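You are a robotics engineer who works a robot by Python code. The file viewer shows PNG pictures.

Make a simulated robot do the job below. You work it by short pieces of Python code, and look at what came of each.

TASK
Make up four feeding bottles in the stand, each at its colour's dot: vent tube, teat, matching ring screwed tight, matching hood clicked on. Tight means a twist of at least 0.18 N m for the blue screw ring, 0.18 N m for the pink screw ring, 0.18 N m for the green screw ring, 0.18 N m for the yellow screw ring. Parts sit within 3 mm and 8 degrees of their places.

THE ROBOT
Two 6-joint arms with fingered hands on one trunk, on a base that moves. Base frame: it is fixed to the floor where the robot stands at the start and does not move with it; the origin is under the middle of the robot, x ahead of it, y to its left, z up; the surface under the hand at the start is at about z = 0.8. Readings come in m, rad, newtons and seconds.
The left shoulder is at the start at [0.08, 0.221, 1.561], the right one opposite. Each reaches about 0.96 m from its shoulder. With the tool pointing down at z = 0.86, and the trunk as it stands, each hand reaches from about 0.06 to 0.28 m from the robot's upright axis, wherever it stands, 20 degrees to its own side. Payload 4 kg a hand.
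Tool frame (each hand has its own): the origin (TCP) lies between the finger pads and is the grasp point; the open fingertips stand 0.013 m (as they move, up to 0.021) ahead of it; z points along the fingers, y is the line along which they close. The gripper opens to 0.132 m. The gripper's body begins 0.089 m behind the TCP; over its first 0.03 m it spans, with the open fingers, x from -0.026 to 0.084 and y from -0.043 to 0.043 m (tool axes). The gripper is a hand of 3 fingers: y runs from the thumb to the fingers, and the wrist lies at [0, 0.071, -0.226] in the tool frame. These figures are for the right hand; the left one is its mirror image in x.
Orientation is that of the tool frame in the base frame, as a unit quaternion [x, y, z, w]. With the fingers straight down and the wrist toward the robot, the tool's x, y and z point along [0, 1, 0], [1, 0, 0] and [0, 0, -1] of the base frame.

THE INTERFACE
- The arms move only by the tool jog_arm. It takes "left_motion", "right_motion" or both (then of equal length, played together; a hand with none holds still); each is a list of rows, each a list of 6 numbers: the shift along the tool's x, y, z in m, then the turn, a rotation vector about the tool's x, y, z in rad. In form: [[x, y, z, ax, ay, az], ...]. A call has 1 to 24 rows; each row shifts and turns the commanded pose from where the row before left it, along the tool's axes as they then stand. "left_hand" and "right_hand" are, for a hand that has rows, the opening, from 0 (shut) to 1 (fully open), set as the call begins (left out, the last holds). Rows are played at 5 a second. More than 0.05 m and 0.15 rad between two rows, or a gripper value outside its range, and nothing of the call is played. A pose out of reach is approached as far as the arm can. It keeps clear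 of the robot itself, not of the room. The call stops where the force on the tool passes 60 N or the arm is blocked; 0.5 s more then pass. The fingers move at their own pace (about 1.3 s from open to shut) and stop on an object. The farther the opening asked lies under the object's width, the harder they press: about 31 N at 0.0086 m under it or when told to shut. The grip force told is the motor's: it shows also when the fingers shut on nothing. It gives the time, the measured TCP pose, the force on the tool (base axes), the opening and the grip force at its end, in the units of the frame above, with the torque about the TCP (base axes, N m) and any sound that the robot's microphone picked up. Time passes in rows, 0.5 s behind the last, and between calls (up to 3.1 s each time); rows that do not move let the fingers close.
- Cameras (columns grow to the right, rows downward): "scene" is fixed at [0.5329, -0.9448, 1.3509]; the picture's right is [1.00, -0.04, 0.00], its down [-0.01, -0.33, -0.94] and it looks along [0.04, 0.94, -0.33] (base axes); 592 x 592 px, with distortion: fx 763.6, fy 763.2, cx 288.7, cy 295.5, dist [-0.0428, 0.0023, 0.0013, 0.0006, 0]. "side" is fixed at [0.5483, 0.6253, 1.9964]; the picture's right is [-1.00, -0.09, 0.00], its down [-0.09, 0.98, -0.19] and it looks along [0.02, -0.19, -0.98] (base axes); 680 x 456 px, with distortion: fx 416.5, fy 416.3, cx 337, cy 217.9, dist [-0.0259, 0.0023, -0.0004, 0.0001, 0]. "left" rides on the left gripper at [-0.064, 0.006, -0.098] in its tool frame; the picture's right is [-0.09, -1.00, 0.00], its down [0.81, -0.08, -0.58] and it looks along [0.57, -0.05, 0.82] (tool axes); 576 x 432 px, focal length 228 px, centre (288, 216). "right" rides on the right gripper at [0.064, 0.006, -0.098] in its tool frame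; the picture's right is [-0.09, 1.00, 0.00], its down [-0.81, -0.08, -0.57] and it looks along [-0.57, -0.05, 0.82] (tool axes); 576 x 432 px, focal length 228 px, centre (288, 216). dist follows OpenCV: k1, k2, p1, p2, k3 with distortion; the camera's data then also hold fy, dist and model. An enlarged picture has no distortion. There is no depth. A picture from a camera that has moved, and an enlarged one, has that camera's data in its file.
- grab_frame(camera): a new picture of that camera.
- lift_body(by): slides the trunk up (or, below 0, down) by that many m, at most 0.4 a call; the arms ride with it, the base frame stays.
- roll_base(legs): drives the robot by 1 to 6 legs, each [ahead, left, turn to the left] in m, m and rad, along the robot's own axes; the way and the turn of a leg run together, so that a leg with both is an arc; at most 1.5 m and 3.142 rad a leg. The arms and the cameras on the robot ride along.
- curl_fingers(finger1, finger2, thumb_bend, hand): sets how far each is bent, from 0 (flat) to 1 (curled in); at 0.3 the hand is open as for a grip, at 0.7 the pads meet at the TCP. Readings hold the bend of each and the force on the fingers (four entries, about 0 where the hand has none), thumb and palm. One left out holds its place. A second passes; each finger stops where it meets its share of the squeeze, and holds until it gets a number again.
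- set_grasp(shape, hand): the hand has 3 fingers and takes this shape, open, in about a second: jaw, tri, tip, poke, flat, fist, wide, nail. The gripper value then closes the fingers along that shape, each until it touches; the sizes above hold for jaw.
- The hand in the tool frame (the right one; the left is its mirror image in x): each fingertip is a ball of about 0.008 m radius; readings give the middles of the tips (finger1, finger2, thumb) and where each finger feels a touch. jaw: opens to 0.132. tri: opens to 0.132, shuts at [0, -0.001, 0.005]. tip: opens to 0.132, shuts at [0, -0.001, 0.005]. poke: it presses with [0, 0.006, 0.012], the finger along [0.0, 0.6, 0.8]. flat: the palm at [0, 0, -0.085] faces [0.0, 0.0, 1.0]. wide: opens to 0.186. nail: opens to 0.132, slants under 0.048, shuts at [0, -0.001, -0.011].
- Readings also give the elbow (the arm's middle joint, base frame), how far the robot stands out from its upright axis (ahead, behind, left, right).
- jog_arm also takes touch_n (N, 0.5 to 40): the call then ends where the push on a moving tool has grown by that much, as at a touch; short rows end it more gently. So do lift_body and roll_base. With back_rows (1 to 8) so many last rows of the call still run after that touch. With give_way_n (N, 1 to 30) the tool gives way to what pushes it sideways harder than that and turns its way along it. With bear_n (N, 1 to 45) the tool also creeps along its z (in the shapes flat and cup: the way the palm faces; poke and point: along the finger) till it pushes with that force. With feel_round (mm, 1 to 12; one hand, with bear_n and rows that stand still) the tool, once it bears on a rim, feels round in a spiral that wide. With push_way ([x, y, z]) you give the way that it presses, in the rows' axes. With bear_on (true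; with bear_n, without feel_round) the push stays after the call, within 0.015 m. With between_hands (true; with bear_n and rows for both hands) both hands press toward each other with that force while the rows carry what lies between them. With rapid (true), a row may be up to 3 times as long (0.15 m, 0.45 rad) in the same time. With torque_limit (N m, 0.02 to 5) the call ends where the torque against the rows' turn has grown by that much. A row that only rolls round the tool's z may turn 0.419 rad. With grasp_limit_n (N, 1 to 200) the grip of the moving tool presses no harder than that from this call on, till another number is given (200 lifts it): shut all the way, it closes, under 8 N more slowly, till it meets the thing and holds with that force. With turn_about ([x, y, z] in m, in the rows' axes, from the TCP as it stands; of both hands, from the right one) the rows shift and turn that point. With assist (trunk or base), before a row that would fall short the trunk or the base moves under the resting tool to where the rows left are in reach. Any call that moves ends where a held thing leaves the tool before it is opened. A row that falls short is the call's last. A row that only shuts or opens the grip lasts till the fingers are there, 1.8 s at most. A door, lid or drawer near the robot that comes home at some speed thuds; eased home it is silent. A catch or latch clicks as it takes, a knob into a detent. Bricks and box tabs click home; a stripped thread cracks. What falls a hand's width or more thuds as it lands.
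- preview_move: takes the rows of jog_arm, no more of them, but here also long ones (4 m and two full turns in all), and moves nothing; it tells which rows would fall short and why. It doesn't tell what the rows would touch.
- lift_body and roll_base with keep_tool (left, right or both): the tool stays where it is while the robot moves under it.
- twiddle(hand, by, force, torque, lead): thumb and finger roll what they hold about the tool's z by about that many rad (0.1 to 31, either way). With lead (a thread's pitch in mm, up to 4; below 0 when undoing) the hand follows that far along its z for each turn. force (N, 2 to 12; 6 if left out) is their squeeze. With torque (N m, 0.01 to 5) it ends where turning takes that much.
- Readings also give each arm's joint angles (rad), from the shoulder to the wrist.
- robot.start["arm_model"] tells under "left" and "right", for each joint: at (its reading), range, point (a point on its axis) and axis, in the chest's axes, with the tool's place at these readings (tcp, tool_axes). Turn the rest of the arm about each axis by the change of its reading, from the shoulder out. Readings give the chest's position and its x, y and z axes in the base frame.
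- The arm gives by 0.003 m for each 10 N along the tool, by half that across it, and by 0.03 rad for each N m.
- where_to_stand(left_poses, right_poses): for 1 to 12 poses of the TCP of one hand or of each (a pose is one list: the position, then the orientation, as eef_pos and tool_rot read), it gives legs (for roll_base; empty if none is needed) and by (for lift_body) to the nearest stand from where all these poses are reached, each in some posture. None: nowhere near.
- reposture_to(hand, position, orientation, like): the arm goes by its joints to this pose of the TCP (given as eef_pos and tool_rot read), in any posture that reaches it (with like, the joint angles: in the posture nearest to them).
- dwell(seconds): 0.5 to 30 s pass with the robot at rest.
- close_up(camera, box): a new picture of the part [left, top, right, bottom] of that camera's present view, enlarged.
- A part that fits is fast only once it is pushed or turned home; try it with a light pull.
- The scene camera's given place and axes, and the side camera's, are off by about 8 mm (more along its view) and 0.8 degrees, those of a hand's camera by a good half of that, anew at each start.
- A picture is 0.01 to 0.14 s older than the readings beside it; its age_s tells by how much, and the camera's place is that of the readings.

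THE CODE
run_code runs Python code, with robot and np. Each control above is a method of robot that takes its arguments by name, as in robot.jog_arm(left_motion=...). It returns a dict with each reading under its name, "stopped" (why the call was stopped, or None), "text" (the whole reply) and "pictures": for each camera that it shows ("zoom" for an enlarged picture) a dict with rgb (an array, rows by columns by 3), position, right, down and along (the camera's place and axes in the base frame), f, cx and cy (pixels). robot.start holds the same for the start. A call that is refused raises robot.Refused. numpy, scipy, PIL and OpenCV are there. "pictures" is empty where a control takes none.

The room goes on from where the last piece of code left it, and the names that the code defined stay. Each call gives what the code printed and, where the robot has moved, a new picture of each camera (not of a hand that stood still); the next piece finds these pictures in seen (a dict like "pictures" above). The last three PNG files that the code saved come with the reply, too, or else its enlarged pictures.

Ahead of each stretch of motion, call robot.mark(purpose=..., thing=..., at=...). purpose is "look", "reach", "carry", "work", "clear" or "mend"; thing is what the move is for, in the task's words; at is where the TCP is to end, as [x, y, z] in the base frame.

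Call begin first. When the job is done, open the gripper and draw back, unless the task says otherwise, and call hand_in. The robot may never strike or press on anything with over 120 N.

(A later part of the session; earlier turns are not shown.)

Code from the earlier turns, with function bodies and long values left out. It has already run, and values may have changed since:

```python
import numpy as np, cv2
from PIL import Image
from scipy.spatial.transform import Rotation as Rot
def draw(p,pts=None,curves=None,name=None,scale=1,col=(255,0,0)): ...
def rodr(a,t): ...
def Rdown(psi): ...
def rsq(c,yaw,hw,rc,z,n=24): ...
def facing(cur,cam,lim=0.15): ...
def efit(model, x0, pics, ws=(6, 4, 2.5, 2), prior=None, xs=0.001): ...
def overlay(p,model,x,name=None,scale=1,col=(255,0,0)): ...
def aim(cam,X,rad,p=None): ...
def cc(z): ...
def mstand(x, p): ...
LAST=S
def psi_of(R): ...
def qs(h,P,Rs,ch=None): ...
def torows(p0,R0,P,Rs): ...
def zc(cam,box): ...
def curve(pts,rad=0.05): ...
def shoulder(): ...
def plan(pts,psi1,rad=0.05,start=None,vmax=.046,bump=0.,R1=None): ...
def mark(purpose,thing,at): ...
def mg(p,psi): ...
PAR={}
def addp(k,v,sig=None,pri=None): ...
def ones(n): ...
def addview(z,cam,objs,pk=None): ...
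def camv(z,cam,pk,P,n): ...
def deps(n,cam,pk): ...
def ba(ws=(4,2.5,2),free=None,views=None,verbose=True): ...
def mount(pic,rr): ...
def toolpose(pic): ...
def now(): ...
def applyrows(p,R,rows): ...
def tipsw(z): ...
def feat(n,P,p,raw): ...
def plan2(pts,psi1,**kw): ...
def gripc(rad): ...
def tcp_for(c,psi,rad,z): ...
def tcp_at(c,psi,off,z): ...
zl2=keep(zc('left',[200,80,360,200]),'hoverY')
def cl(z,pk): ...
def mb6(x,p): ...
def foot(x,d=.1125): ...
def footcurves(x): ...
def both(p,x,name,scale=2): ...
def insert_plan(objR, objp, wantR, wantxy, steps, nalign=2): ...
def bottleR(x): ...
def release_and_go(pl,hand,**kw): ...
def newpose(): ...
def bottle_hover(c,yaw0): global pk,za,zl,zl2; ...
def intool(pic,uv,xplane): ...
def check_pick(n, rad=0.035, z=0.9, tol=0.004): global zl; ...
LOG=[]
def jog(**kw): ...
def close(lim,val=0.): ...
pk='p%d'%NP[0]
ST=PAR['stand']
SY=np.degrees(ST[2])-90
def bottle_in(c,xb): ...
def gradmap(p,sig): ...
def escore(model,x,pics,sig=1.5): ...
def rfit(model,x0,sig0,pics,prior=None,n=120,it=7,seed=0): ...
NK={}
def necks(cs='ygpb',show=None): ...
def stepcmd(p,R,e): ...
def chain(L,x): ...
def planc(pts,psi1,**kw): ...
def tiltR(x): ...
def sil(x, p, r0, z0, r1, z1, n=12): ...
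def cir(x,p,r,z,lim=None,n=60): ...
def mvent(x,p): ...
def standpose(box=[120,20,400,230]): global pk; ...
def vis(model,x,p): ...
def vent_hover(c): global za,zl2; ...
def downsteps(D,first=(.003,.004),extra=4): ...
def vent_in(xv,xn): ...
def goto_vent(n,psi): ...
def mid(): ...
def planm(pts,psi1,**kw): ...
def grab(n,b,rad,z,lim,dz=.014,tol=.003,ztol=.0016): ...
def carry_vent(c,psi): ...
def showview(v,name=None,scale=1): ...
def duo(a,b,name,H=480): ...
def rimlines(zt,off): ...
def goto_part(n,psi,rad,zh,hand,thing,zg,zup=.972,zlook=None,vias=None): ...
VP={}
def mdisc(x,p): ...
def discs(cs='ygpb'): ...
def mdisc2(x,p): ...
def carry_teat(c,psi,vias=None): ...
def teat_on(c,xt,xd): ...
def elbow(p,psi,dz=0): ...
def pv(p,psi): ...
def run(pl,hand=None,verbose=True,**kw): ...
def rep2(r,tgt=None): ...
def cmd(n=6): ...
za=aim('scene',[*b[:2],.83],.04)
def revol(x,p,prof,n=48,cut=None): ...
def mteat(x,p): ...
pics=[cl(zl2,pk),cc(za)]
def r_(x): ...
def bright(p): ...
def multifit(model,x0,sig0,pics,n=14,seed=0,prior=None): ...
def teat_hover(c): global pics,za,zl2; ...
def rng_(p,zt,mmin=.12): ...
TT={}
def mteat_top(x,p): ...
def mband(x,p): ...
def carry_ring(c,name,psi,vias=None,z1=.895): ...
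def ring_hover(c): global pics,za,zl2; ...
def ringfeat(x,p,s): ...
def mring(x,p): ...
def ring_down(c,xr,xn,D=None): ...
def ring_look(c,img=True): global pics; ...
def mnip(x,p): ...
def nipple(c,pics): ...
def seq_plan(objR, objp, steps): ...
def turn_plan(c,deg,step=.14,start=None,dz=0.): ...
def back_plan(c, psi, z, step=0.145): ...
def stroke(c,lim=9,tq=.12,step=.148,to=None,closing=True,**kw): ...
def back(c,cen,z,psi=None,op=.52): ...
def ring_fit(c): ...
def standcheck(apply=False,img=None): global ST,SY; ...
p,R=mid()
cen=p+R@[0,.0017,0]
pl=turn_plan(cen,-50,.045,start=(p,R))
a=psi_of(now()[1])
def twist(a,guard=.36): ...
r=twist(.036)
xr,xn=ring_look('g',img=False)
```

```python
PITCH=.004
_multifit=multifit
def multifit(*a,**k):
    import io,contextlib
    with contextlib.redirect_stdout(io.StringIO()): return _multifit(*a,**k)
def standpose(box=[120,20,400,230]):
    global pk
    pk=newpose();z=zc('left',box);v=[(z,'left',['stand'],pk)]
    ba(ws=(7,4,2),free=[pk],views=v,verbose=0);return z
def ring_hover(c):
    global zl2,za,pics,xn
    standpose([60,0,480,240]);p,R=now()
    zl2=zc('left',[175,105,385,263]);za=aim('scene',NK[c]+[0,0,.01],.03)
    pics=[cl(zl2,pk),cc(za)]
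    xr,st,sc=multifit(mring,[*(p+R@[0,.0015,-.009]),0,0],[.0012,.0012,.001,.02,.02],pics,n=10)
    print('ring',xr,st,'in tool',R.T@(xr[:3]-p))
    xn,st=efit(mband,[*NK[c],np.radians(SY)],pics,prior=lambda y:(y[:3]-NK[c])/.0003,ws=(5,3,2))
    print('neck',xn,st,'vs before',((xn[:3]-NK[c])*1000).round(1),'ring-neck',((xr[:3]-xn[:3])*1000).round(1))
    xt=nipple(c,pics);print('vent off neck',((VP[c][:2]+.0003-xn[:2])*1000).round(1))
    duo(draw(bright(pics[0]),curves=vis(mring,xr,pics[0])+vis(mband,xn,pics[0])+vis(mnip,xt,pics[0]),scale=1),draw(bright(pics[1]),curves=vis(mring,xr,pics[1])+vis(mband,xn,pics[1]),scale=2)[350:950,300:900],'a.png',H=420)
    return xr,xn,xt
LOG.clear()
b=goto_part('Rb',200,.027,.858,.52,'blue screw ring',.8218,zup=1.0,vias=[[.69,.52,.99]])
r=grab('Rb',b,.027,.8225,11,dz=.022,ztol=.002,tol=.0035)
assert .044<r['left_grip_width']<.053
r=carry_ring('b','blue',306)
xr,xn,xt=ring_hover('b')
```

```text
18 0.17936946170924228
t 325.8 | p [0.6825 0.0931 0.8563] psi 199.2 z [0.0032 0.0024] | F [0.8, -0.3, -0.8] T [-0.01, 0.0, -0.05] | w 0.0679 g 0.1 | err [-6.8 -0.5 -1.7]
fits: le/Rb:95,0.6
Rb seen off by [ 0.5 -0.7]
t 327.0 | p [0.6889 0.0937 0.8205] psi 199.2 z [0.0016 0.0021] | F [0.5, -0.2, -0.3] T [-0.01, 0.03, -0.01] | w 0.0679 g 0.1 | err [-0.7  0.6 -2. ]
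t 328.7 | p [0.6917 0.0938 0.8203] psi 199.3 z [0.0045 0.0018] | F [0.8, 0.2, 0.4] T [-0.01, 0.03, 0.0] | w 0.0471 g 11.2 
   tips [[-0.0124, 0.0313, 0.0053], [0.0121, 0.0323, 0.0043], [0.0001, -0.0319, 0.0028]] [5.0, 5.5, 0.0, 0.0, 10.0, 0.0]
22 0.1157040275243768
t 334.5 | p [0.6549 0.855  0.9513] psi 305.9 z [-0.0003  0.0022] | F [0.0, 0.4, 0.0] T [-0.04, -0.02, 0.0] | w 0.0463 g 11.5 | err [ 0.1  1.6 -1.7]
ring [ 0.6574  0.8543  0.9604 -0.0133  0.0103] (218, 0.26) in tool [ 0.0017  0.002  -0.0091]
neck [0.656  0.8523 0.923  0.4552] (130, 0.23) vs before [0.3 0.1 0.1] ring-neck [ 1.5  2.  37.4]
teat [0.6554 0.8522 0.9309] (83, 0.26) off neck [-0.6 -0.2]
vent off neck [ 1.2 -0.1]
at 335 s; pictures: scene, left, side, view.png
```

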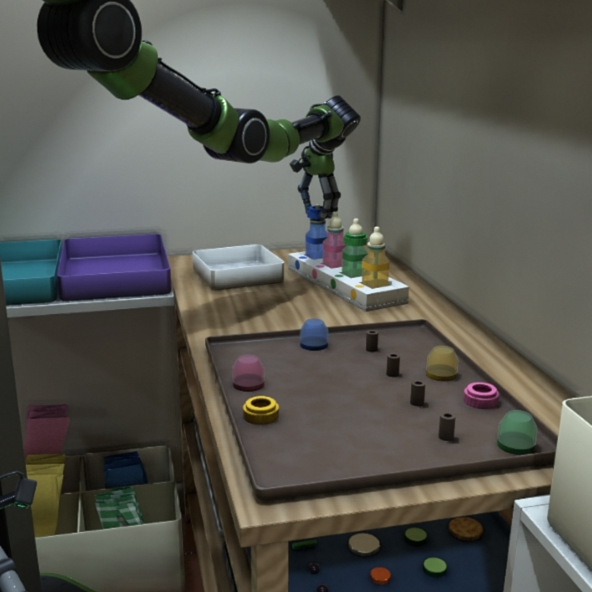

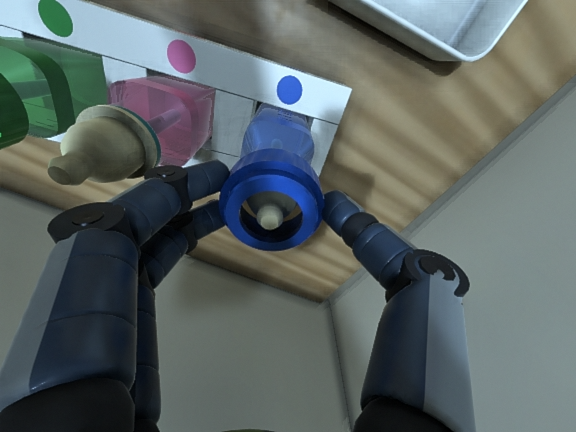

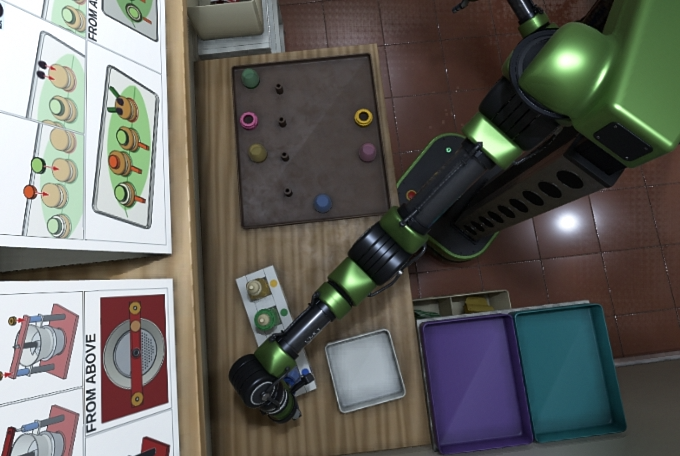

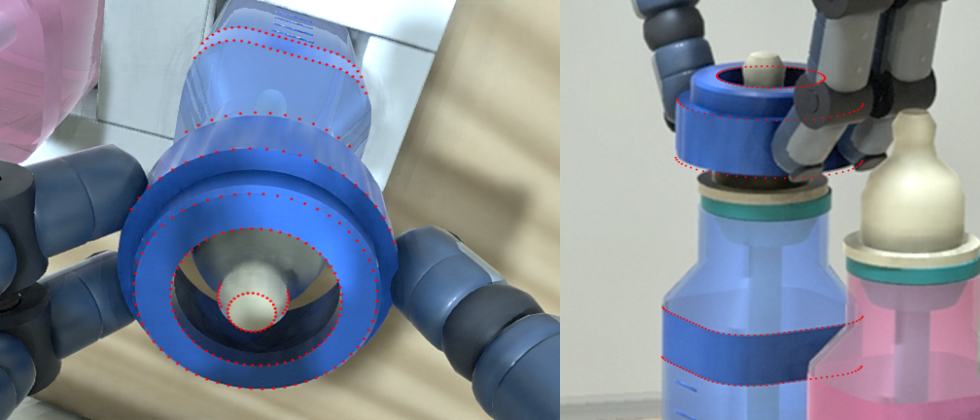

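```python
def ring_jiggle(c,xr,xn,xt,rad=.0015):
    H=xr[2]-xn[2];bot=xr[:3]+tiltR(xr)@[0,0,-.0235]
    d=(xn[:2]*2+xt[:2]+VP[c][:2]+.0003)/4-bot[:2];z0=-(H-.0316)
    S_=[(d[0]*.6,d[1]*.6,z0*.45,.6),(d[0],d[1],z0*.9,1)]
    for i in range(18):
        a=-2*np.pi*i/6;k=min(1,(i+1)/2,(19-i)/3)*rad;S_.append((d[0]+k*np.cos(a),d[1]+k*np.sin(a),z0-.0006*i,1))
    zl_=S_[-1][2];S_+=[(d[0],d[1],zl_-v,1) for v in (.0012,.0024,.0035,.0046)]
    pl=seq_plan(tiltR(xr),bot,S_);z1=now()[0][2];r=run(pl,touch_n=5);print('hand sank',round((z1-now()[0][2])*1000,1),'of',round((H-.0182)*1000,1));return r
r=ring_jiggle('b',xr,xn,xt)
xr,xn=ring_look('b')
```

```text
t 338.3 STOP | p [0.6541 0.8527 0.9427] psi 305.9 z [0.0099 0.0072] | F [-0.7, -0.8, 2.3] T [-0.02, -0.06, 0.03] | w 0.0463 g 11.2 | err [ 0.5 -0.4 12.1]
   > stopped in row 16 (left hand): the force on the tool changed by as much as was asked
hand sank 8.6 of 19.2
ring [ 0.6555  0.8536  0.9509 -0.0048 -0.0253] (227, 0.34) in tool [ 0.0018  0.0001 -0.0081] | bottle [0.6568 0.8496 0.9242] yaw 26.5 | ring-neck [-1.3  4.  26.6]
at 338 s; pictures: scene, left, side, view.png
```

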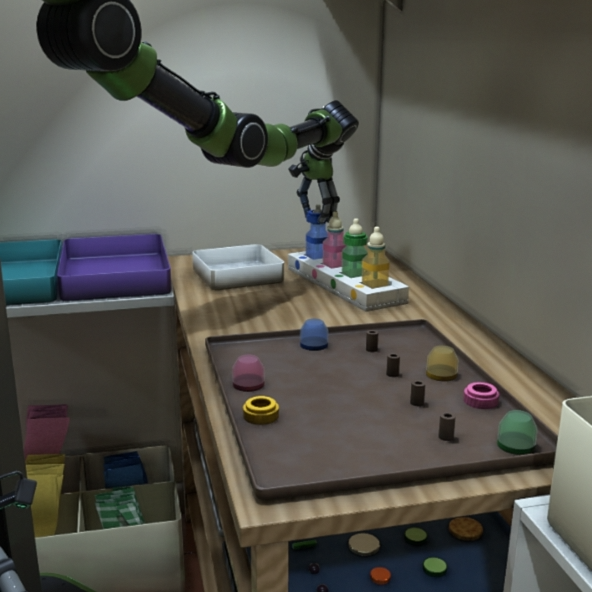

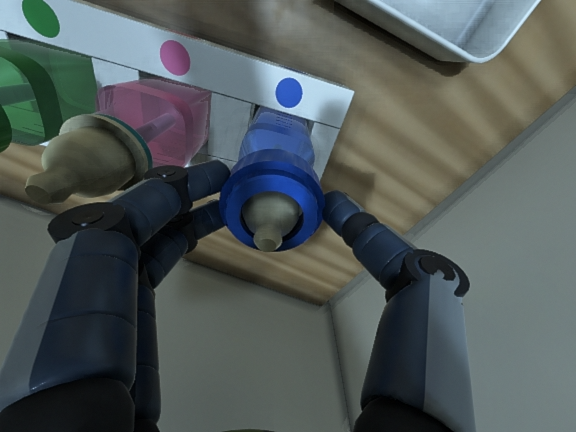

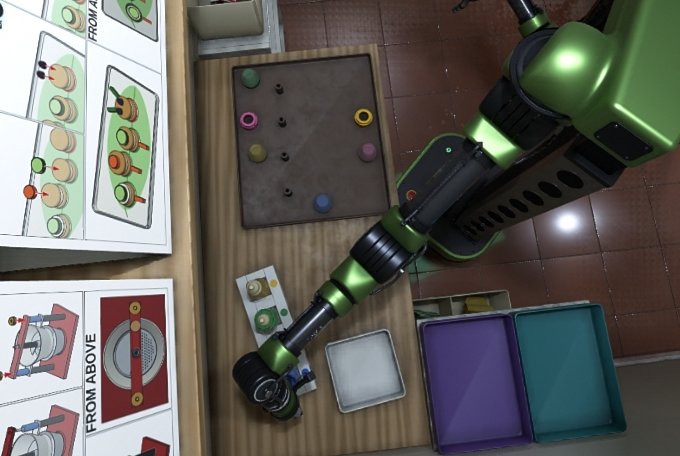

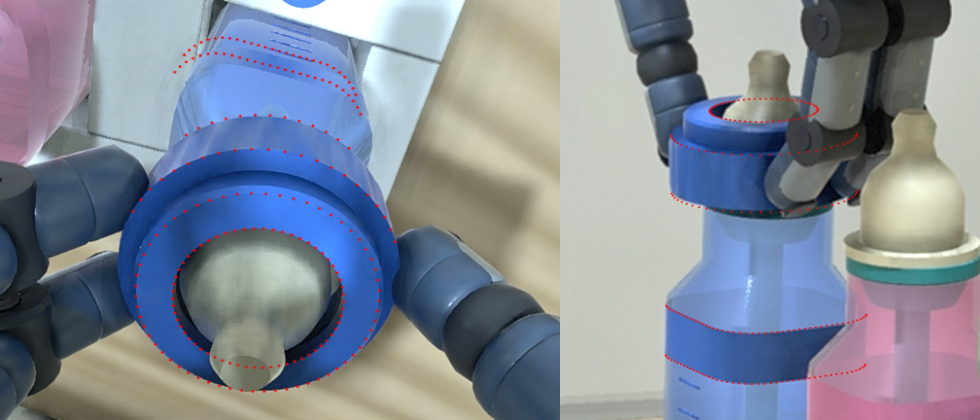

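```python
def ring_look(c,img=True):
    global pics,xn
    standpose([60,0,480,240]);p,R=now()
    z_l=zc('left',[175,95,385,253]);z_s=aim('scene',NK[c]+[0,0,.01],.03);pics=[cl(z_l,pk),cc(z_s)]
    xr,st,sc=multifit(mring,[*(p+R@[.001,.0015,-.009]),0,0],[.0012,.0012,.001,.02,.02],pics,n=6)
    xn,st2,sc=multifit(mband,[*NK[c],np.radians(SY-1)],[.001,.001,.0002,.025],pics,prior=lambda y:(y[:3]-NK[c])/[.001,.001,.0002],n=6)
    print('ring',xr,st,'in tool',R.T@(xr[:3]-p),'| bottle',xn[:3],'yaw %.1f'%np.degrees(xn[3]),st2,'| ring-neck',((xr[:3]-xn[:3])*1000).round(1))
    if img: duo(draw(bright(pics[0]),curves=vis(mring,xr,pics[0])+vis(mband,xn,pics[0]),scale=1),draw(bright(pics[1]),curves=vis(mring,xr,pics[1])+vis(mband,xn,pics[1]),scale=2)[350:950,300:900],'a.png',H=420)
    return xr,xn
xr,xn=ring_look('b',img=False)
xt=nipple('b',pics)
bot=xr[:3]+tiltR(xr)@[0,0,-.0235];print('ring bottom off neck',((bot-xn[:3])*1000).round(1))
duo(draw(bright(pics[0]),curves=vis(mband,xn,pics[0])+vis(mnip,xt,pics[0]),scale=1),bright(dict(rgb=cv2.resize(pics[1]['rgb'],None,fx=4,fy=4,interpolation=cv2.INTER_CUBIC)))['rgb'][850:1550,850:1550],'a.png',H=480)
```

```text
ring [ 0.6556  0.8536  0.9508 -0.001  -0.0228] (221, 0.29) in tool [ 0.0018  0.0001 -0.0081] | bottle [0.657  0.8533 0.9233] yaw 26.1 (128, 0.27) | ring-neck [-1.4  0.3 27.5]
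teat [0.6574 0.8537 0.9314] (74, 0.61) off neck [0.4 0.4]
ring bottom off neck [-0.9  0.3  4. ]
at 338 s; pictures: view.png
```

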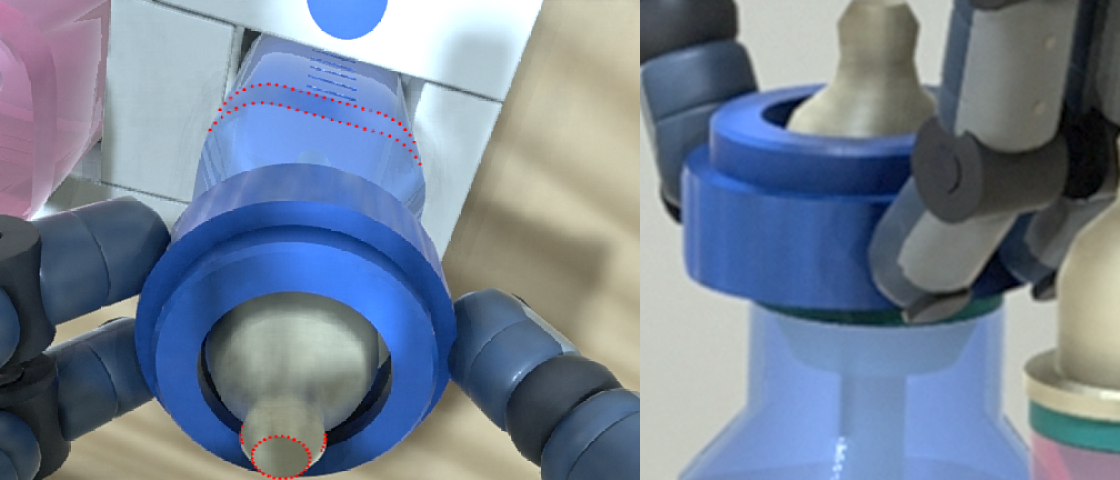

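```python
d1=np.array([.6580,.8527])-bot[:2];d2=np.array([.6565,.8527])-bot[:2]
st_=[(0,0,.001,0),(*(d1*.6),.001,0),(*d1,.0008,0),(*d1,-.0002,.3),(*d1,-.0014,.7),(*d1,-.0024,1),(*((d1+d2)/2),-.0028,1),(*(d2-[.0003,0]),-.003,1),(*d2,-.0036,1)]+[(*d2,-.0036-.0011*i,1) for i in range(1,9)]
pl=seq_plan(tiltR(xr),bot,st_)
z0=now()[0][2];r=run(pl,touch_n=3);print('sunk',z0-now()[0][2])
xr,xn=ring_look('b')
```

```text
t 340.2 STOP | p [0.6579 0.8547 0.9419] psi 305.8 z [0.0003 0.0088] | F [-0.6, -1.2, 2.4] T [-0.04, -0.02, -0.02] | w 0.0464 g 10.6 | err [ 3.1  2.9 11.6]
   > stopped in row 7 (left hand): the force on the tool changed by as much as was asked
sunk 0.0008031745809730095
ring [ 0.6592  0.8544  0.951  -0.0064 -0.002 ] (209, 0.26) in tool [ 0.0009  0.0009 -0.0091] | bottle [0.6547 0.8517 0.9236] yaw 17.7 (80, 0.43) | ring-neck [ 4.6  2.7 27.4]
at 340 s; pictures: scene, left, side, view.png
```

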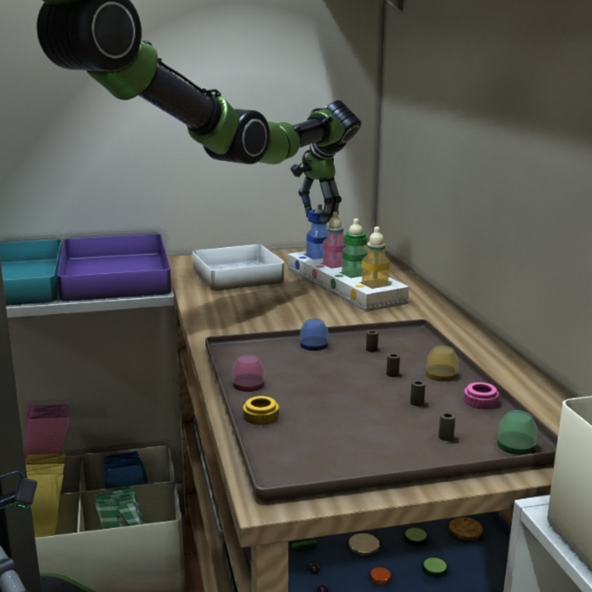

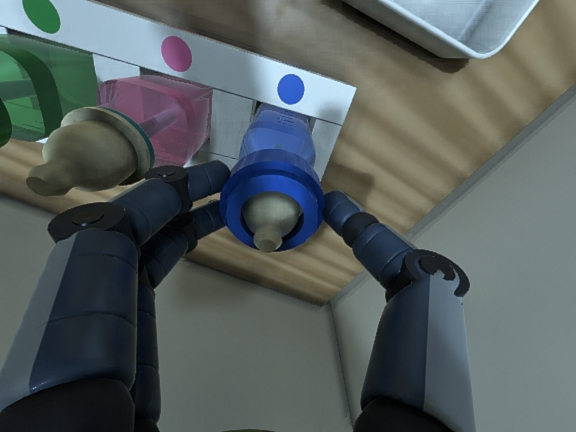

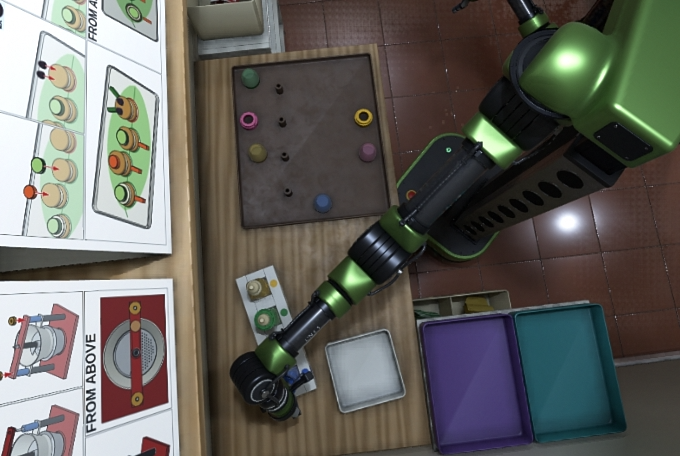

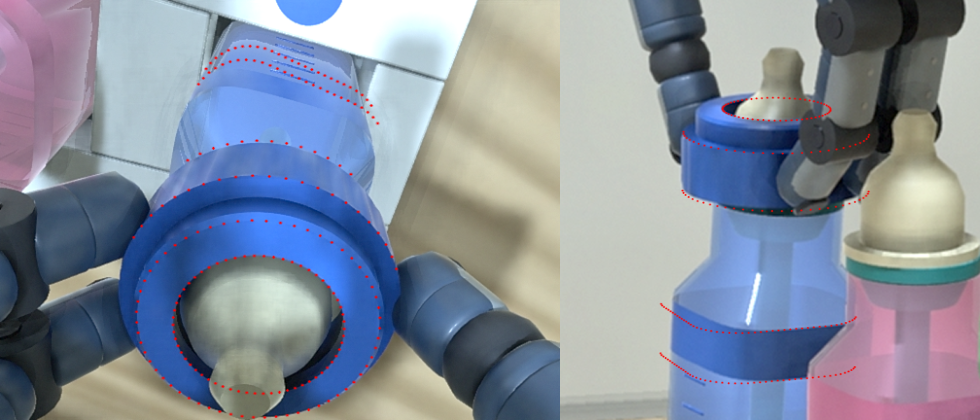

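```python
def mlean(x,p):
    # neck top xyz and yaw, the foot staying in the pocket
    s=PAR['B'];f=FOOT;t=(np.array(x[:2])-f)/.112;R=Rot.from_rotvec([-t[1],t[0],0]).as_matrix();out=[]
    for z in (s[5]-s[2],s[6]-s[2]):
        cur=rsq((0,0),x[3],s[3],s[4],z)@R.T+np.array(x[:3]);out.append((cur,facing(cur,p['position'],0.1)))
    return out
def ring_look(c,img=True):
    global pics,xn,FOOT
    standpose([60,0,480,240]);p,R=now();FOOT=NK[c][:2]
    z_l=zc('left',[175,95,385,253]);z_s=aim('scene',NK[c]+[0,0,.01],.03);pics=[cl(z_l,pk),cc(z_s)]
    xr,st,sc=multifit(mring,[*(p+R@[.001,.0015,-.009]),0,0],[.0012,.0012,.001,.02,.02],pics,n=6)
    xn,st2,sc=multifit(mlean,[*((NK[c][:2]+xr[:2])/2),NK[c][2]+.0003,np.radians(SY-1)],[.002,.002,.0003,.025],pics,prior=lambda y:(y[2:3]-NK[c][2])/.0005,n=10)
    bot=xr[:3]+tiltR(xr)@[0,0,-.0235]
    print('ring',xr,st,'| neck off rest',((xn[:3]-NK[c])*1000).round(1),'yaw %.1f'%np.degrees(xn[3]),st2,'| ring bottom-neck',((bot-xn[:3])*1000).round(1),'top over neck %.1f'%((xr[2]-xn[2])*1000))
    if img: duo(draw(bright(pics[0]),curves=vis(mring,xr,pics[0])+vis(mlean,xn,pics[0]),scale=1),draw(bright(pics[1]),curves=vis(mring,xr,pics[1])+vis(mlean,xn,pics[1]),scale=2)[350:950,300:900],'a.png',H=420)
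    return xr,xn
NK['b']=np.array([.656,.8523,.923])
xr,xn=ring_look('b')
```

```text
ring [ 0.6592  0.8544  0.951  -0.0061 -0.0021] (210, 0.3) | neck off rest [4.2 1.8 0.4] yaw 26.0 (118, 0.23) | ring bottom-neck [-1.   0.2  4.1] top over neck 27.6
at 340 s; pictures: view.png
```

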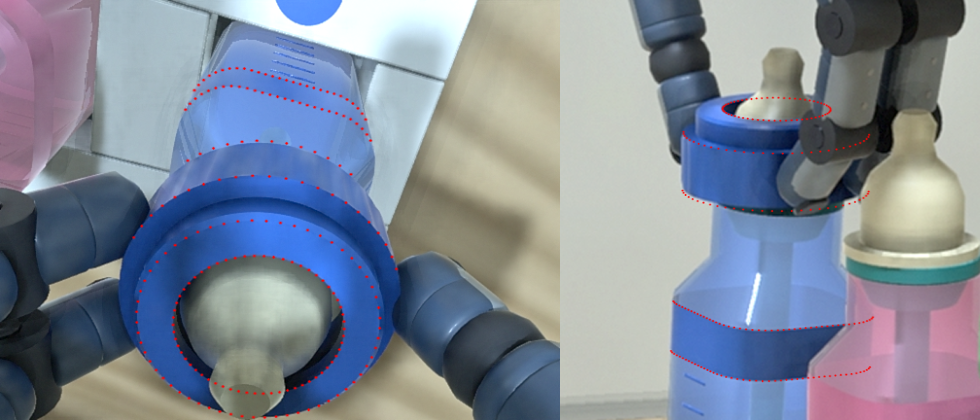

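```python
def free_plan(objp,steps):
    # steps: (dx,dy,dz,turn about x,turn about y), cumulative, about the point objp
    p0,R0=now();P=[];Rs=[]
    for dx,dy,dz,ax,ay in steps:
        Q=Rot.from_rotvec([ax,ay,0]).as_matrix();P.append(objp+[dx,dy,dz]+Q@(p0-objp));Rs.append(Q@R0)
    q,m=qs('left',P,Rs)
    return dict(rows=torows(p0,R0,P,Rs),P=np.array(P),R=np.array(Rs),q=q,m=m.min(1),j=m.argmin(1))
bot=xr[:3]+tiltR(xr)@[0,0,-.0235];u=np.array([.97,.24]);w=np.array([u[1],-u[0]]);lv=-xr[3:5]
d1=np.array([.6588,.8530])-bot[:2];d2=np.array([.6559,.8523])-bot[:2]
S_=[(0,0,.001,*(w*.04)),(0,0,.0018,*(w*.08)),(*d1,.0018,*(w*.08)),(*d1,.0008,*(w*.06)),(*d1,-.0006,*(w*.03+lv*.5)),(*d1,-.0020,*lv),(*((d1+d2)/2),-.0024,*lv),(*d2,-.0026,*lv),(*d2,-.0032,*lv)]+[(*d2,-.0032-.0011*i,*lv) for i in range(1,9)]
pl=free_plan(bot,S_)
z0=now()[0][2];r=run(pl,touch_n=3);print('sunk',z0-now()[0][2])
xr,xn=ring_look('b')
```

```text
t 343.7 STOP | p [0.6535 0.851  0.9358] psi 305.9 z [0.0008 0.0176] | F [-0.6, 0.9, 2.1] T [0.05, -0.03, 0.03] | w 0.0463 g 10.7 | err [-1.  -1.7  5.9]
   > stopped in row 15 (left hand): the force on the tool changed by as much as was asked
sunk 0.006091904912584822
ring [ 0.6557  0.8508  0.9454  0.0455 -0.0421] (206, 0.4) | neck off rest [ 0.8  0.1 -0.1] yaw 26.5 (120, 0.27) | ring bottom-neck [-0.1 -0.5 -1. ] top over neck 22.4
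at 344 s; pictures: scene, left, side, view.png
```

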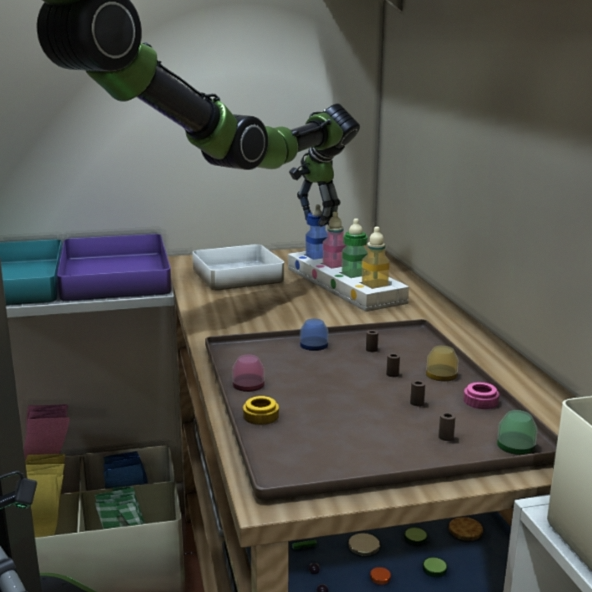

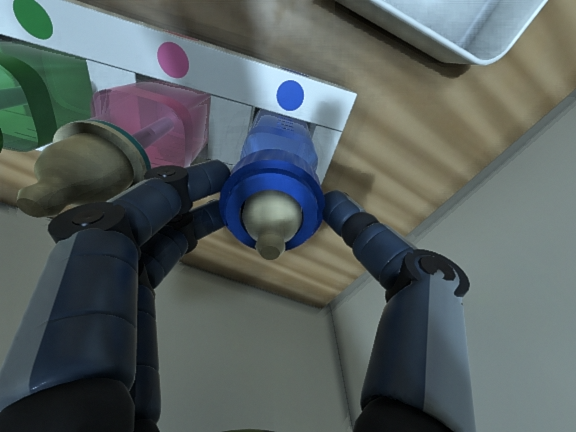

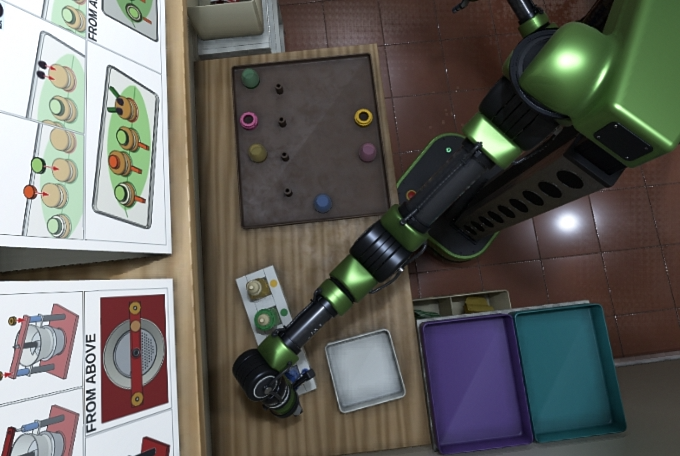

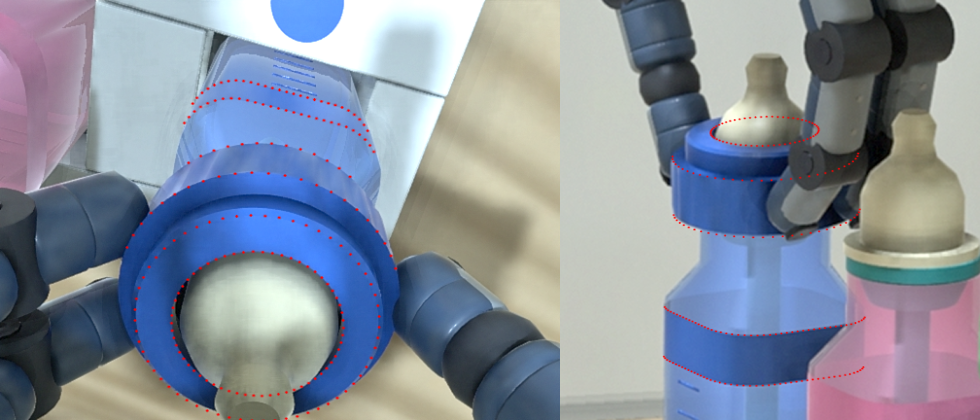

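```python
def tilt_in(xr,xn,u=None,more=0.,push=.002,depth=8):
    bot=xr[:3]+tiltR(xr)@[0,0,-.0235]
    if u is None: u=np.array([-xr[4],xr[3]])
    u=np.array(u)/np.linalg.norm(u);w=np.array([u[1],-u[0]])*more;lv=-xr[3:5]
    d0=xn[:2]-bot[:2];d1=d0+u*push
    S_=[(0,0,.0014,*w),(*(d1*.6),.0016,*w),(*d1,.0015,*w),(*d1,.0004,*(w*.7+lv*.3)),(*d1,-.0008,*(w*.3+lv*.7)),(*d1,-.002,*lv),(*((d0+d1)/2),-.003,*lv)]+[(*(d0+u*.0005),-.003-.001*i,*lv) for i in range(1,depth-2)]
    z0=now()[0][2];r=run(free_plan(bot,S_),touch_n=3);print('sunk',z0-now()[0][2]);return r
r=tilt_in(xr,xn,push=.0015)
xr,xn=ring_look('b')
```

```text
t 346.3 STOP | p [0.6549 0.8532 0.9334] psi 305.8 z [-0.0378 -0.0302] | F [0.0, 0.8, 0.6] T [-0.01, -0.03, -0.01] | w 0.0463 g 10.6 | err [0.3 0.7 5.5]
   > stopped in row 11 (left hand): the force on the tool changed by as much as was asked
sunk 0.002392679833753353
ring [ 0.6572  0.8535  0.9416 -0.0108  0.0015] (212, 0.47) | neck off rest [0.6 0.1 0.7] yaw 25.9 (122, 0.26) | ring bottom-neck [ 0.6  0.8 -5.6] top over neck 17.9
at 346 s; pictures: scene, left, side, view.png
```

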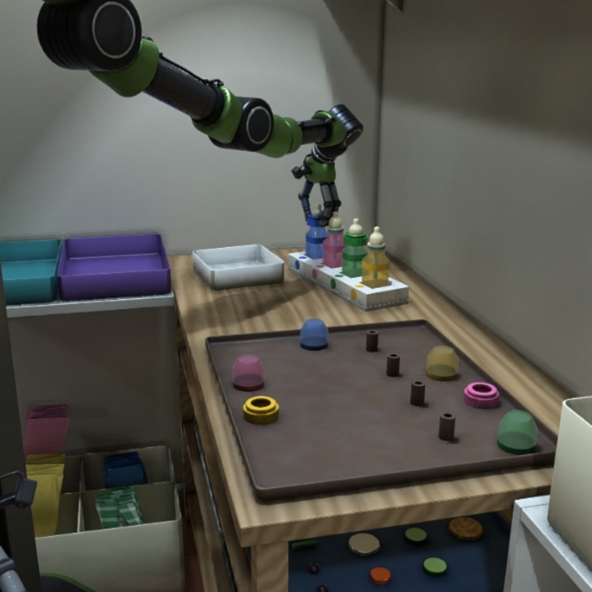

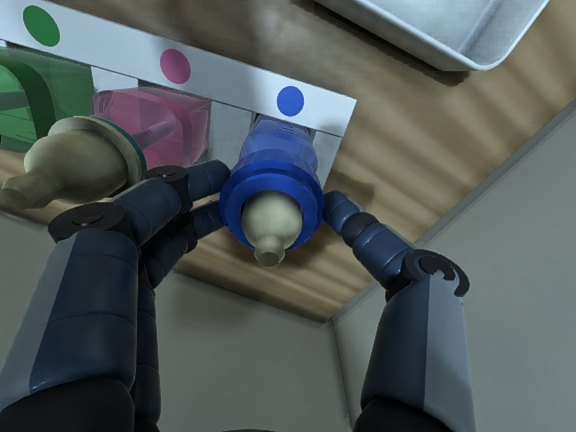

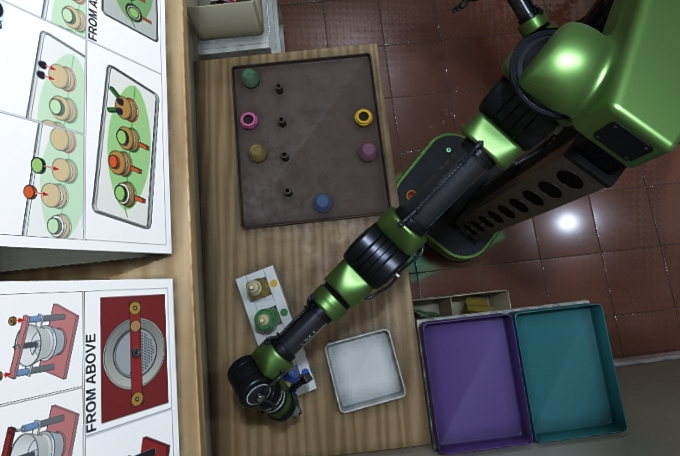

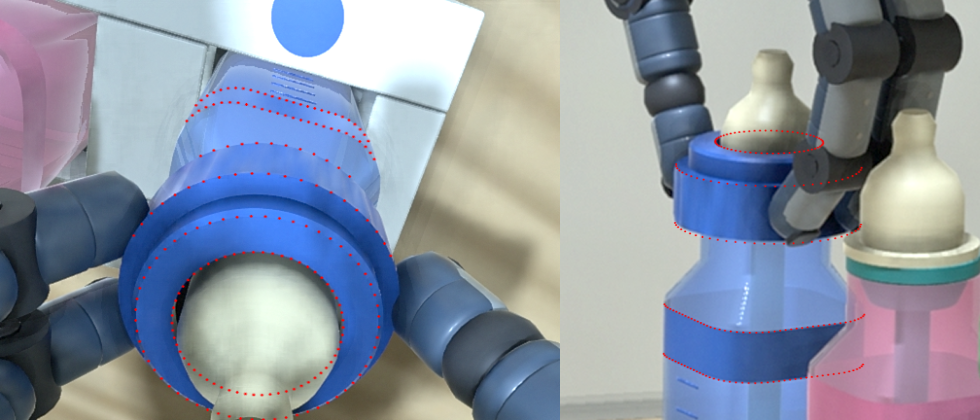

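```python
def ranges(c,z=.928):
    ps=np.arange(215,350);q,m=qs('left',[[*NK[c][:2],z]]*len(ps),[Rdown(np.radians(a)) for a in ps]);m[:,2]=np.minimum(m[:,2],q[:,2]-.37)
    ok=(m.min(1)>.09)&(q[:,5]<0);return int(ps[ok].max()),int(ps[ok].min())
RNG={c:ranges(c) for c in 'ygpb'};print(RNG)
def stroke(c,lim=9,tq=.13,step=.148,to=None,closing=True,**kw):
    p,R=mid();cen=p+R@[.0005,.0015,0];deg=(RNG[c][1] if to is None else to)-psi_of(R)
    pl=turn_plan(cen,deg,step,start=(p,R),dz=PITCH*deg/360)
    if closing: pl['rows']=[[0,0,0,0,0,.004]]*2+pl['rows']
    a=psi_of(now()[1]);r=run(pl,hand=0 if closing else None,grasp_limit_n=lim,torque_limit=tq,verbose=False,**kw)
    if r['stopped'] or 'bear_n' in kw: LOG.clear()
    d=a-psi_of(now()[1]);extra=[l for l in r['text'].split('\n') if not l.startswith(('left_','right_','time_s','trunk','robot x','stands','chest','left joints'))]
    print('t %.1f turned %.0f'%(r['time_s'],d),'F',r['left_wrist_force'],'T',r['left_wrist_torque'],'g',r['left_grip_force'],[e.split('; the comm')[0] for e in extra]);return r,d
def back(c,cen,z,psi=None,op=.5):
    pl=back_plan(cen,psi or RNG[c][0],z);pl['rows']=[[0,0,0,0,0,-.004]]+pl['rows']
    return run(pl,hand=op,verbose=False)
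def ring_h(c):
    import io,contextlib
    with contextlib.redirect_stdout(io.StringIO()): xr,xn=ring_look(c,img=False)
    print('     ring top over rest neck %.1f'%((xr[2]-NK[c][2])*1000),'tilt',xr[3:5].round(3),'off',((xr[:2]-NK[c][:2])*1000).round(1),'bottle yaw %.1f'%np.degrees(xn[3]));return xr
def screw(c,name,first=True,nmax=10):
    mark('work',name+' screw ring',[*NK[c][:2],.926]);tot=0
    if first:
        r,d=stroke(c,lim=11,closing=False,bear_n=4);tot+=d
        if r['stopped']: return r,tot
    for i in range(nmax):
        xr=ring_h(c);h=xr[2]-NK[c][2];assert .009<h<.0195 and np.linalg.norm(xr[3:5])<.09
        back(c,NK[c][:2]*.7+xr[:2]*.3,xr[2]-.0093)
        r,d=stroke(c,step=.148 if h>.0127 else .1);tot+=d
        if r['stopped']: break
    print('total',tot);return r,tot
r,tot=screw('b','blue')
xr,xn=ring_look('b')
```

```text
{'y': (312, 227), 'g': (326, 234), 'p': (339, 241), 'b': (315, 246)}
t 348.7 turned 60 F [-0.5, 0.0, 2.8] T [0.02, 0.0, -0.03] g 11.3 []
     ring top over rest neck 17.9 tilt [-0.009  0.002] off [ 0.8 -0.9] bottle yaw 24.3
t 354.1 turned 69 F [-0.1, -1.5, 0.8] T [-0.04, -0.03, 0.03] g 9.4 []
     ring top over rest neck 17.7 tilt [-0.025 -0.035] off [-1.5  2.1] bottle yaw 25.3
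t 359.5 turned 69 F [0.4, -0.2, 0.9] T [0.05, -0.05, 0.03] g 9.5 []
     ring top over rest neck 17.6 tilt [-0.042 -0.015] off [-1.3  1.5] bottle yaw 23.4
t 364.8 turned 70 F [0.4, -0.3, 0.1] T [0.01, -0.02, 0.03] g 9.2 []
     ring top over rest neck 16.2 tilt [-0.05  -0.015] off [-0.9  2.3] bottle yaw 26.5
t 370.0 turned 70 F [1.1, -1.8, 0.7] T [-0.03, -0.04, 0.07] g 8.9 []
     ring top over rest neck 15.3 tilt [-0.04  -0.019] off [-0.4  2.1] bottle yaw 25.6
t 375.3 turned 70 F [0.1, -0.7, 0.3] T [-0.08, 0.07, 0.02] g 8.4 []
     ring top over rest neck 14.5 tilt [-0.041 -0.015] off [-0.8  1.6] bottle yaw 23.4
t 380.6 turned 70 F [0.5, -0.8, -0.2] T [-0.04, 0.0, 0.0] g 8.8 []
     ring top over rest neck 14.7 tilt [-0.04  -0.029] off [-1.6  1.9] bottle yaw 26.7
t 385.8 turned 70 F [0.3, -0.7, 0.6] T [-0.07, -0.01, 0.06] g 9.3 []
     ring top over rest neck 13.8 tilt [-0.031 -0.021] off [-0.2  2.2] bottle yaw 23.5
t 391.2 turned 68 F [-0.6, -1.7, 0.4] T [-0.06, 0.02, 0.07] g 9.1 ['stopped in row 11 (left hand): the torque grew by the amount asked']
total 615.8815793138651
ring [ 0.6551  0.8536  0.9354 -0.037  -0.0222] (194, 0.51) | neck off rest [-0.8  0.9  0.6] yaw 23.3 (147, 0.25) | ring bottom-neck [  0.4  -0.5 -11.6] top over neck 11.9
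at 391 s; pictures: scene, left, side, view.png
```

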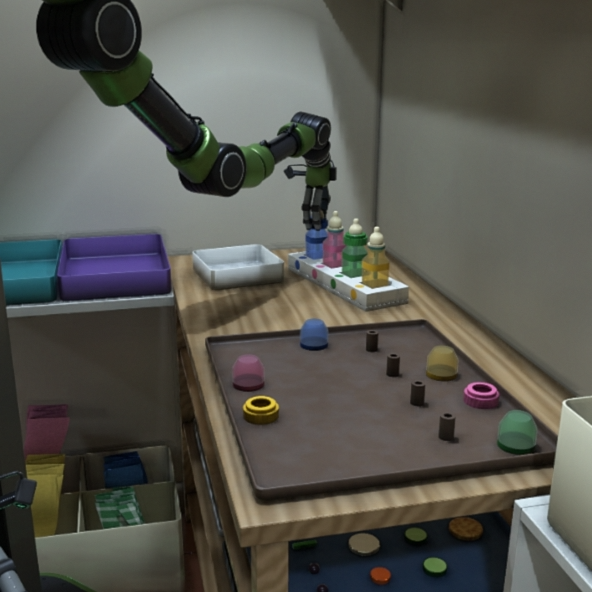

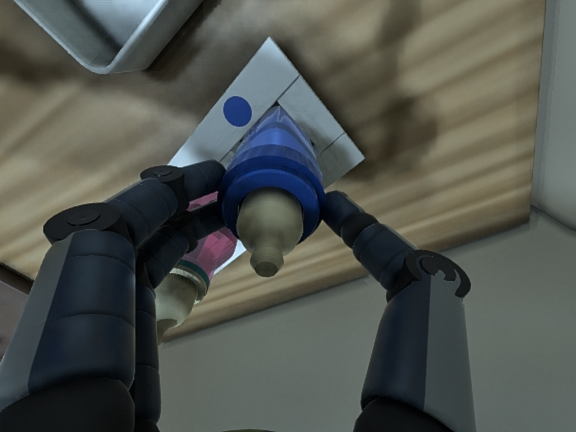

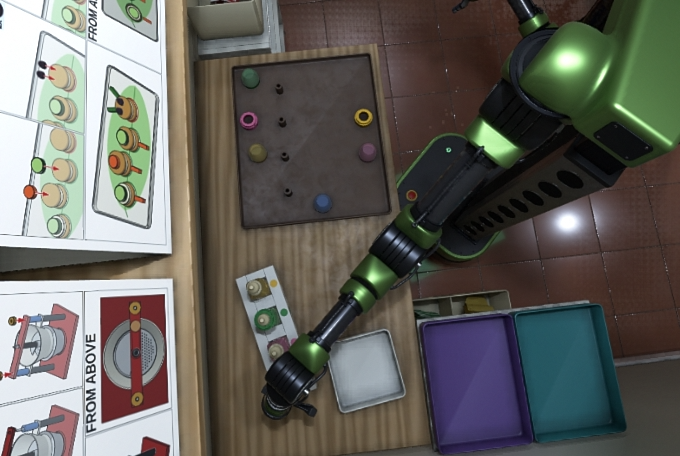

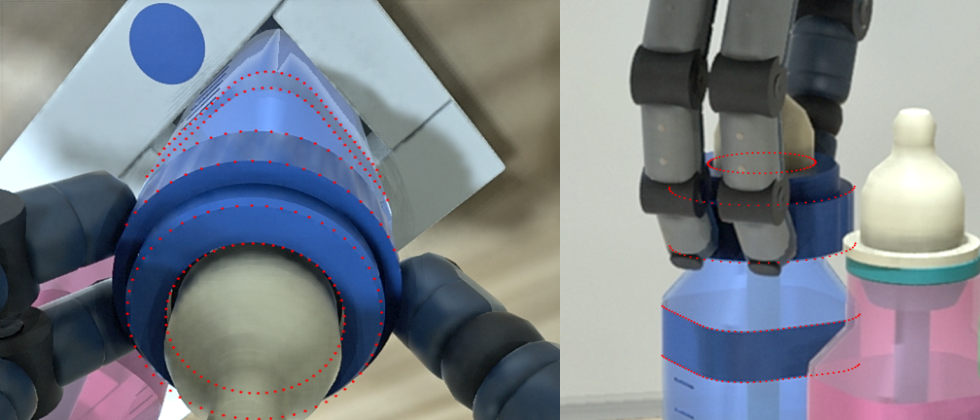

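```python
LOG.clear()
mark('work','blue screw ring',[*NK['b'][:2],.926])
xr=ring_h('b');print(xr, xr[2]-NK['b'][2])
r=back('b',NK['b'][:2]*.7+xr[:2]*.3,0.9258,psi=280)
print(r['stopped'],r['left_wrist_force'],psi_of(now()[1]))
p,R=mid();cen=p+R@[.0005,.0015,0]
pl=turn_plan(cen,-32,.03,start=(p,R))
print(len(pl['rows']),pl['m'].min())
pl['rows']=[[0,0,0,0,0,0]]+pl['rows']
a=psi_of(now()[1])
r=run(pl,hand=0,grasp_limit_n=17,torque_limit=.24,bear_n=4);LOG.clear()
print('turned',a-psi_of(now()[1]))
print(r['text'])
```

```text
ring top over rest neck 12.4 tilt [-0.04  -0.018] off [-0.8  1.3] bottle yaw 23.3
[ 0.6552  0.8536  0.9354 -0.0403 -0.0176] 0.01236817133932755
None [0.5, -0.1, 0.6] 280.4080564599431
19 0.1411254381694893
t 396.5 STOP | p [0.6548 0.8534 0.9257] psi 272.6 z [ 0.0002 -0.0034] | F [-1.1, -0.5, 0.1] T [-0.04, 0.02, 0.18] | w 0.047 g 17.4 | err [-0.5 -1.6  0.1]
   > stopped in row 7 (left hand): the torque grew by the amount asked
turned 7.846400734566544
time_s: 396.5
left_eef_pos: [0.6547, 0.854, 0.9245]
left_tool_rot: [1.0, 0.023, 0.001, 0.003]
left_wrist_force: [-1.1, -0.5, 0.1]
left_wrist_torque: [-0.04, 0.02, 0.18]
left_grip_width: 0.047
left_grip_force: 17.4
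left_shape: tip
left_bend: [0.57, 0.56, 0.56]
left_finger forces: [7.2, 9.1, 0.1, 0.0, 15.3, 0.0]
left_fingertips: [[-0.0118, 0.0301, 0.0048], [0.012, 0.0314, 0.0049], [-0.0006, -0.0314, 0.0028]]
left_touch: [[-0.0083, 0.0262, 0.0049], [0.0093, 0.0262, 0.0055], [-0.0009, -0.0256, 0.0023]]
left_joint angles: [1.503, 0.789, 0.0, 0.977, -0.457, -1.237, -2.393]
left_elbow: [0.4416, 0.514, 1.1225]
right_eef_pos: [0.2804, -0.3839, 0.8286]
right_tool_rot: [0.872, 0.327, 0.126, 0.342]
right_wrist_force: [-0.2, 0.3, 0.2]
right_wrist_torque: [-0.02, 0.0, -0.03]
right_grip_width: 0.1319
right_grip_force: 0.1
right_shape: jaw
right_bend: [0.3, 0.3, 0.3]
right_finger forces: [0.0, 0.0, 0.1, 0.0, 0.0, 0.0]
right_fingertips: [[0.0122, 0.0744, 0.0041], [-0.0117, 0.074, 0.005], [0.0003, -0.0746, 0.0041]]
right_joint angles: [0.25, -0.199, 0.0, 2.046, -0.002, -1.796, 0.003]
right_elbow: [-0.0148, -0.0513, 0.9816]
left joints allow a turn about the tool's z of: [0.524, -0.873]
trunk travel left (down, up): [-0.613, 0.227]
robot x, y, heading: [0.066, 0.145, -0.599]
stands out: [0.544, 0.29, 0.976, 0.356]
chest position: [0.0724, 0.1476, 1.3598]
chest axes: [[0.8252, -0.5649, -0.0008], [0.5649, 0.8252, -0.0014], [0.0015, 0.0007, 1.0]]
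stopped in row 7 (left hand): the torque grew by the amount asked; the commanded pose is now the measured one
at 396 s; pictures: scene, left, side, 980_zoom.png, 982_zoom.png, 983_zoom.png
```

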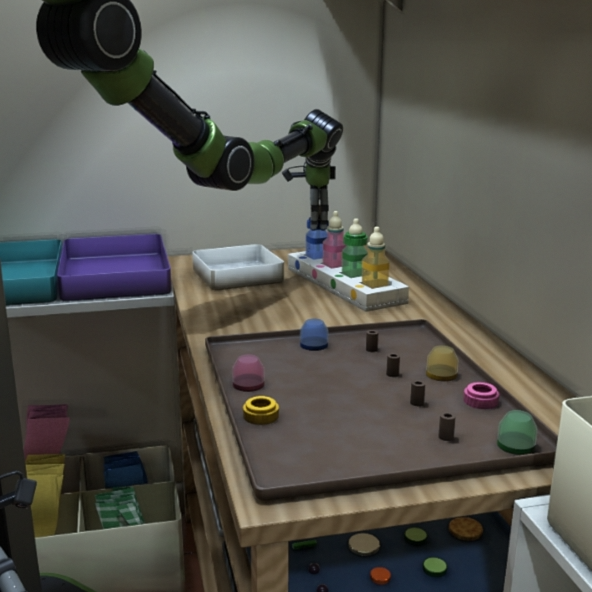

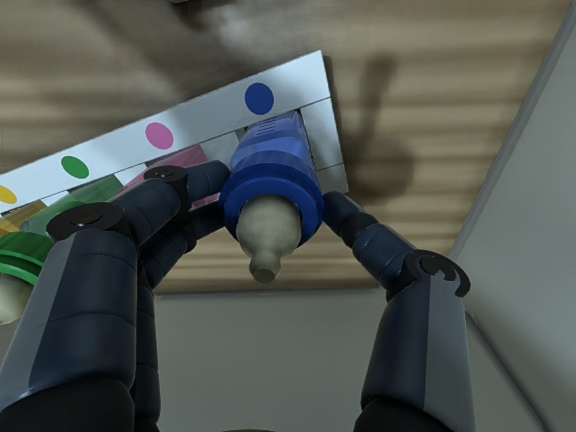

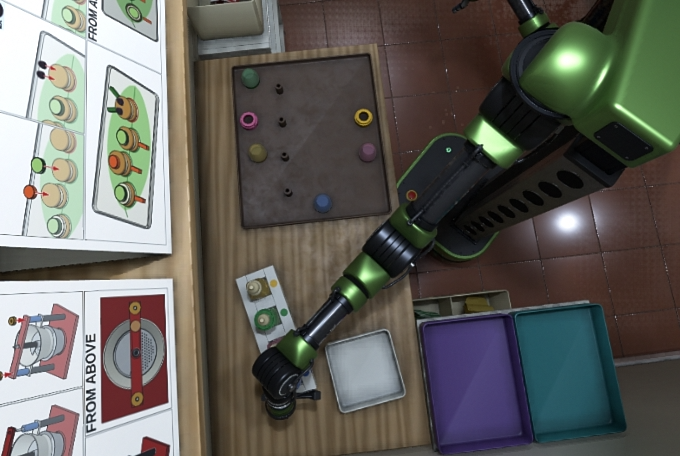

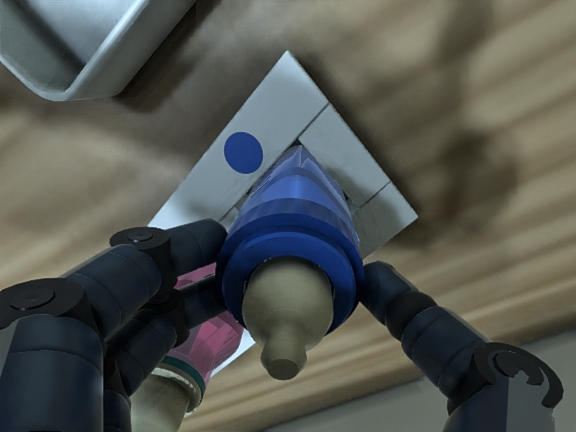

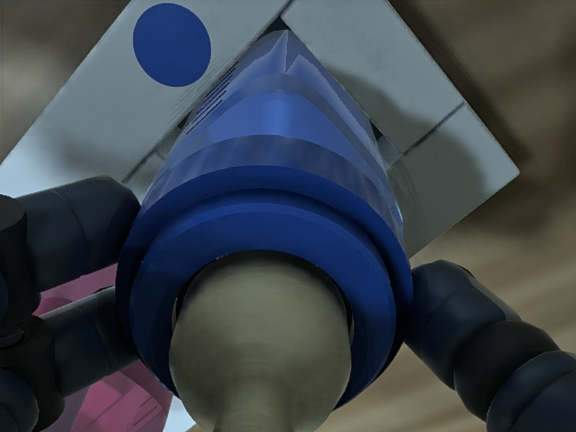

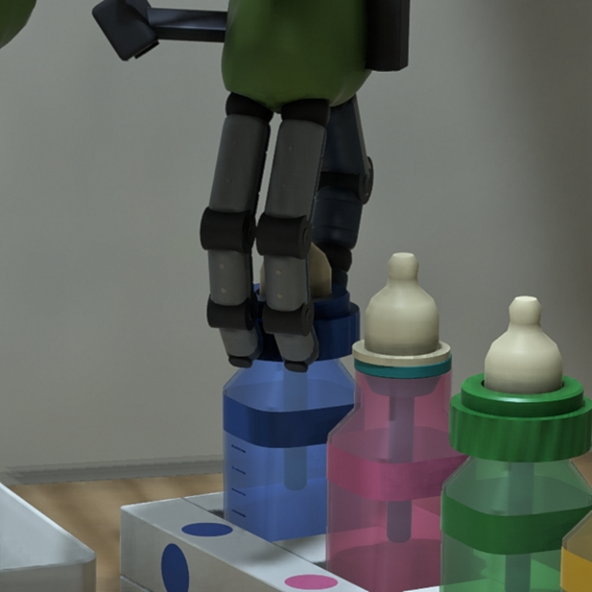

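```python
r=twist(.014)
```

```text
t 397.1 | p [0.6531 0.8523 0.9261] psi 272.1 z [ 0.0007 -0.006 ] | F [-1.8, 0.6, 0.7] T [-0.04, 0.01, 0.28] | w 0.047 g 16.9
at 397 s; pictures: scene, side
```

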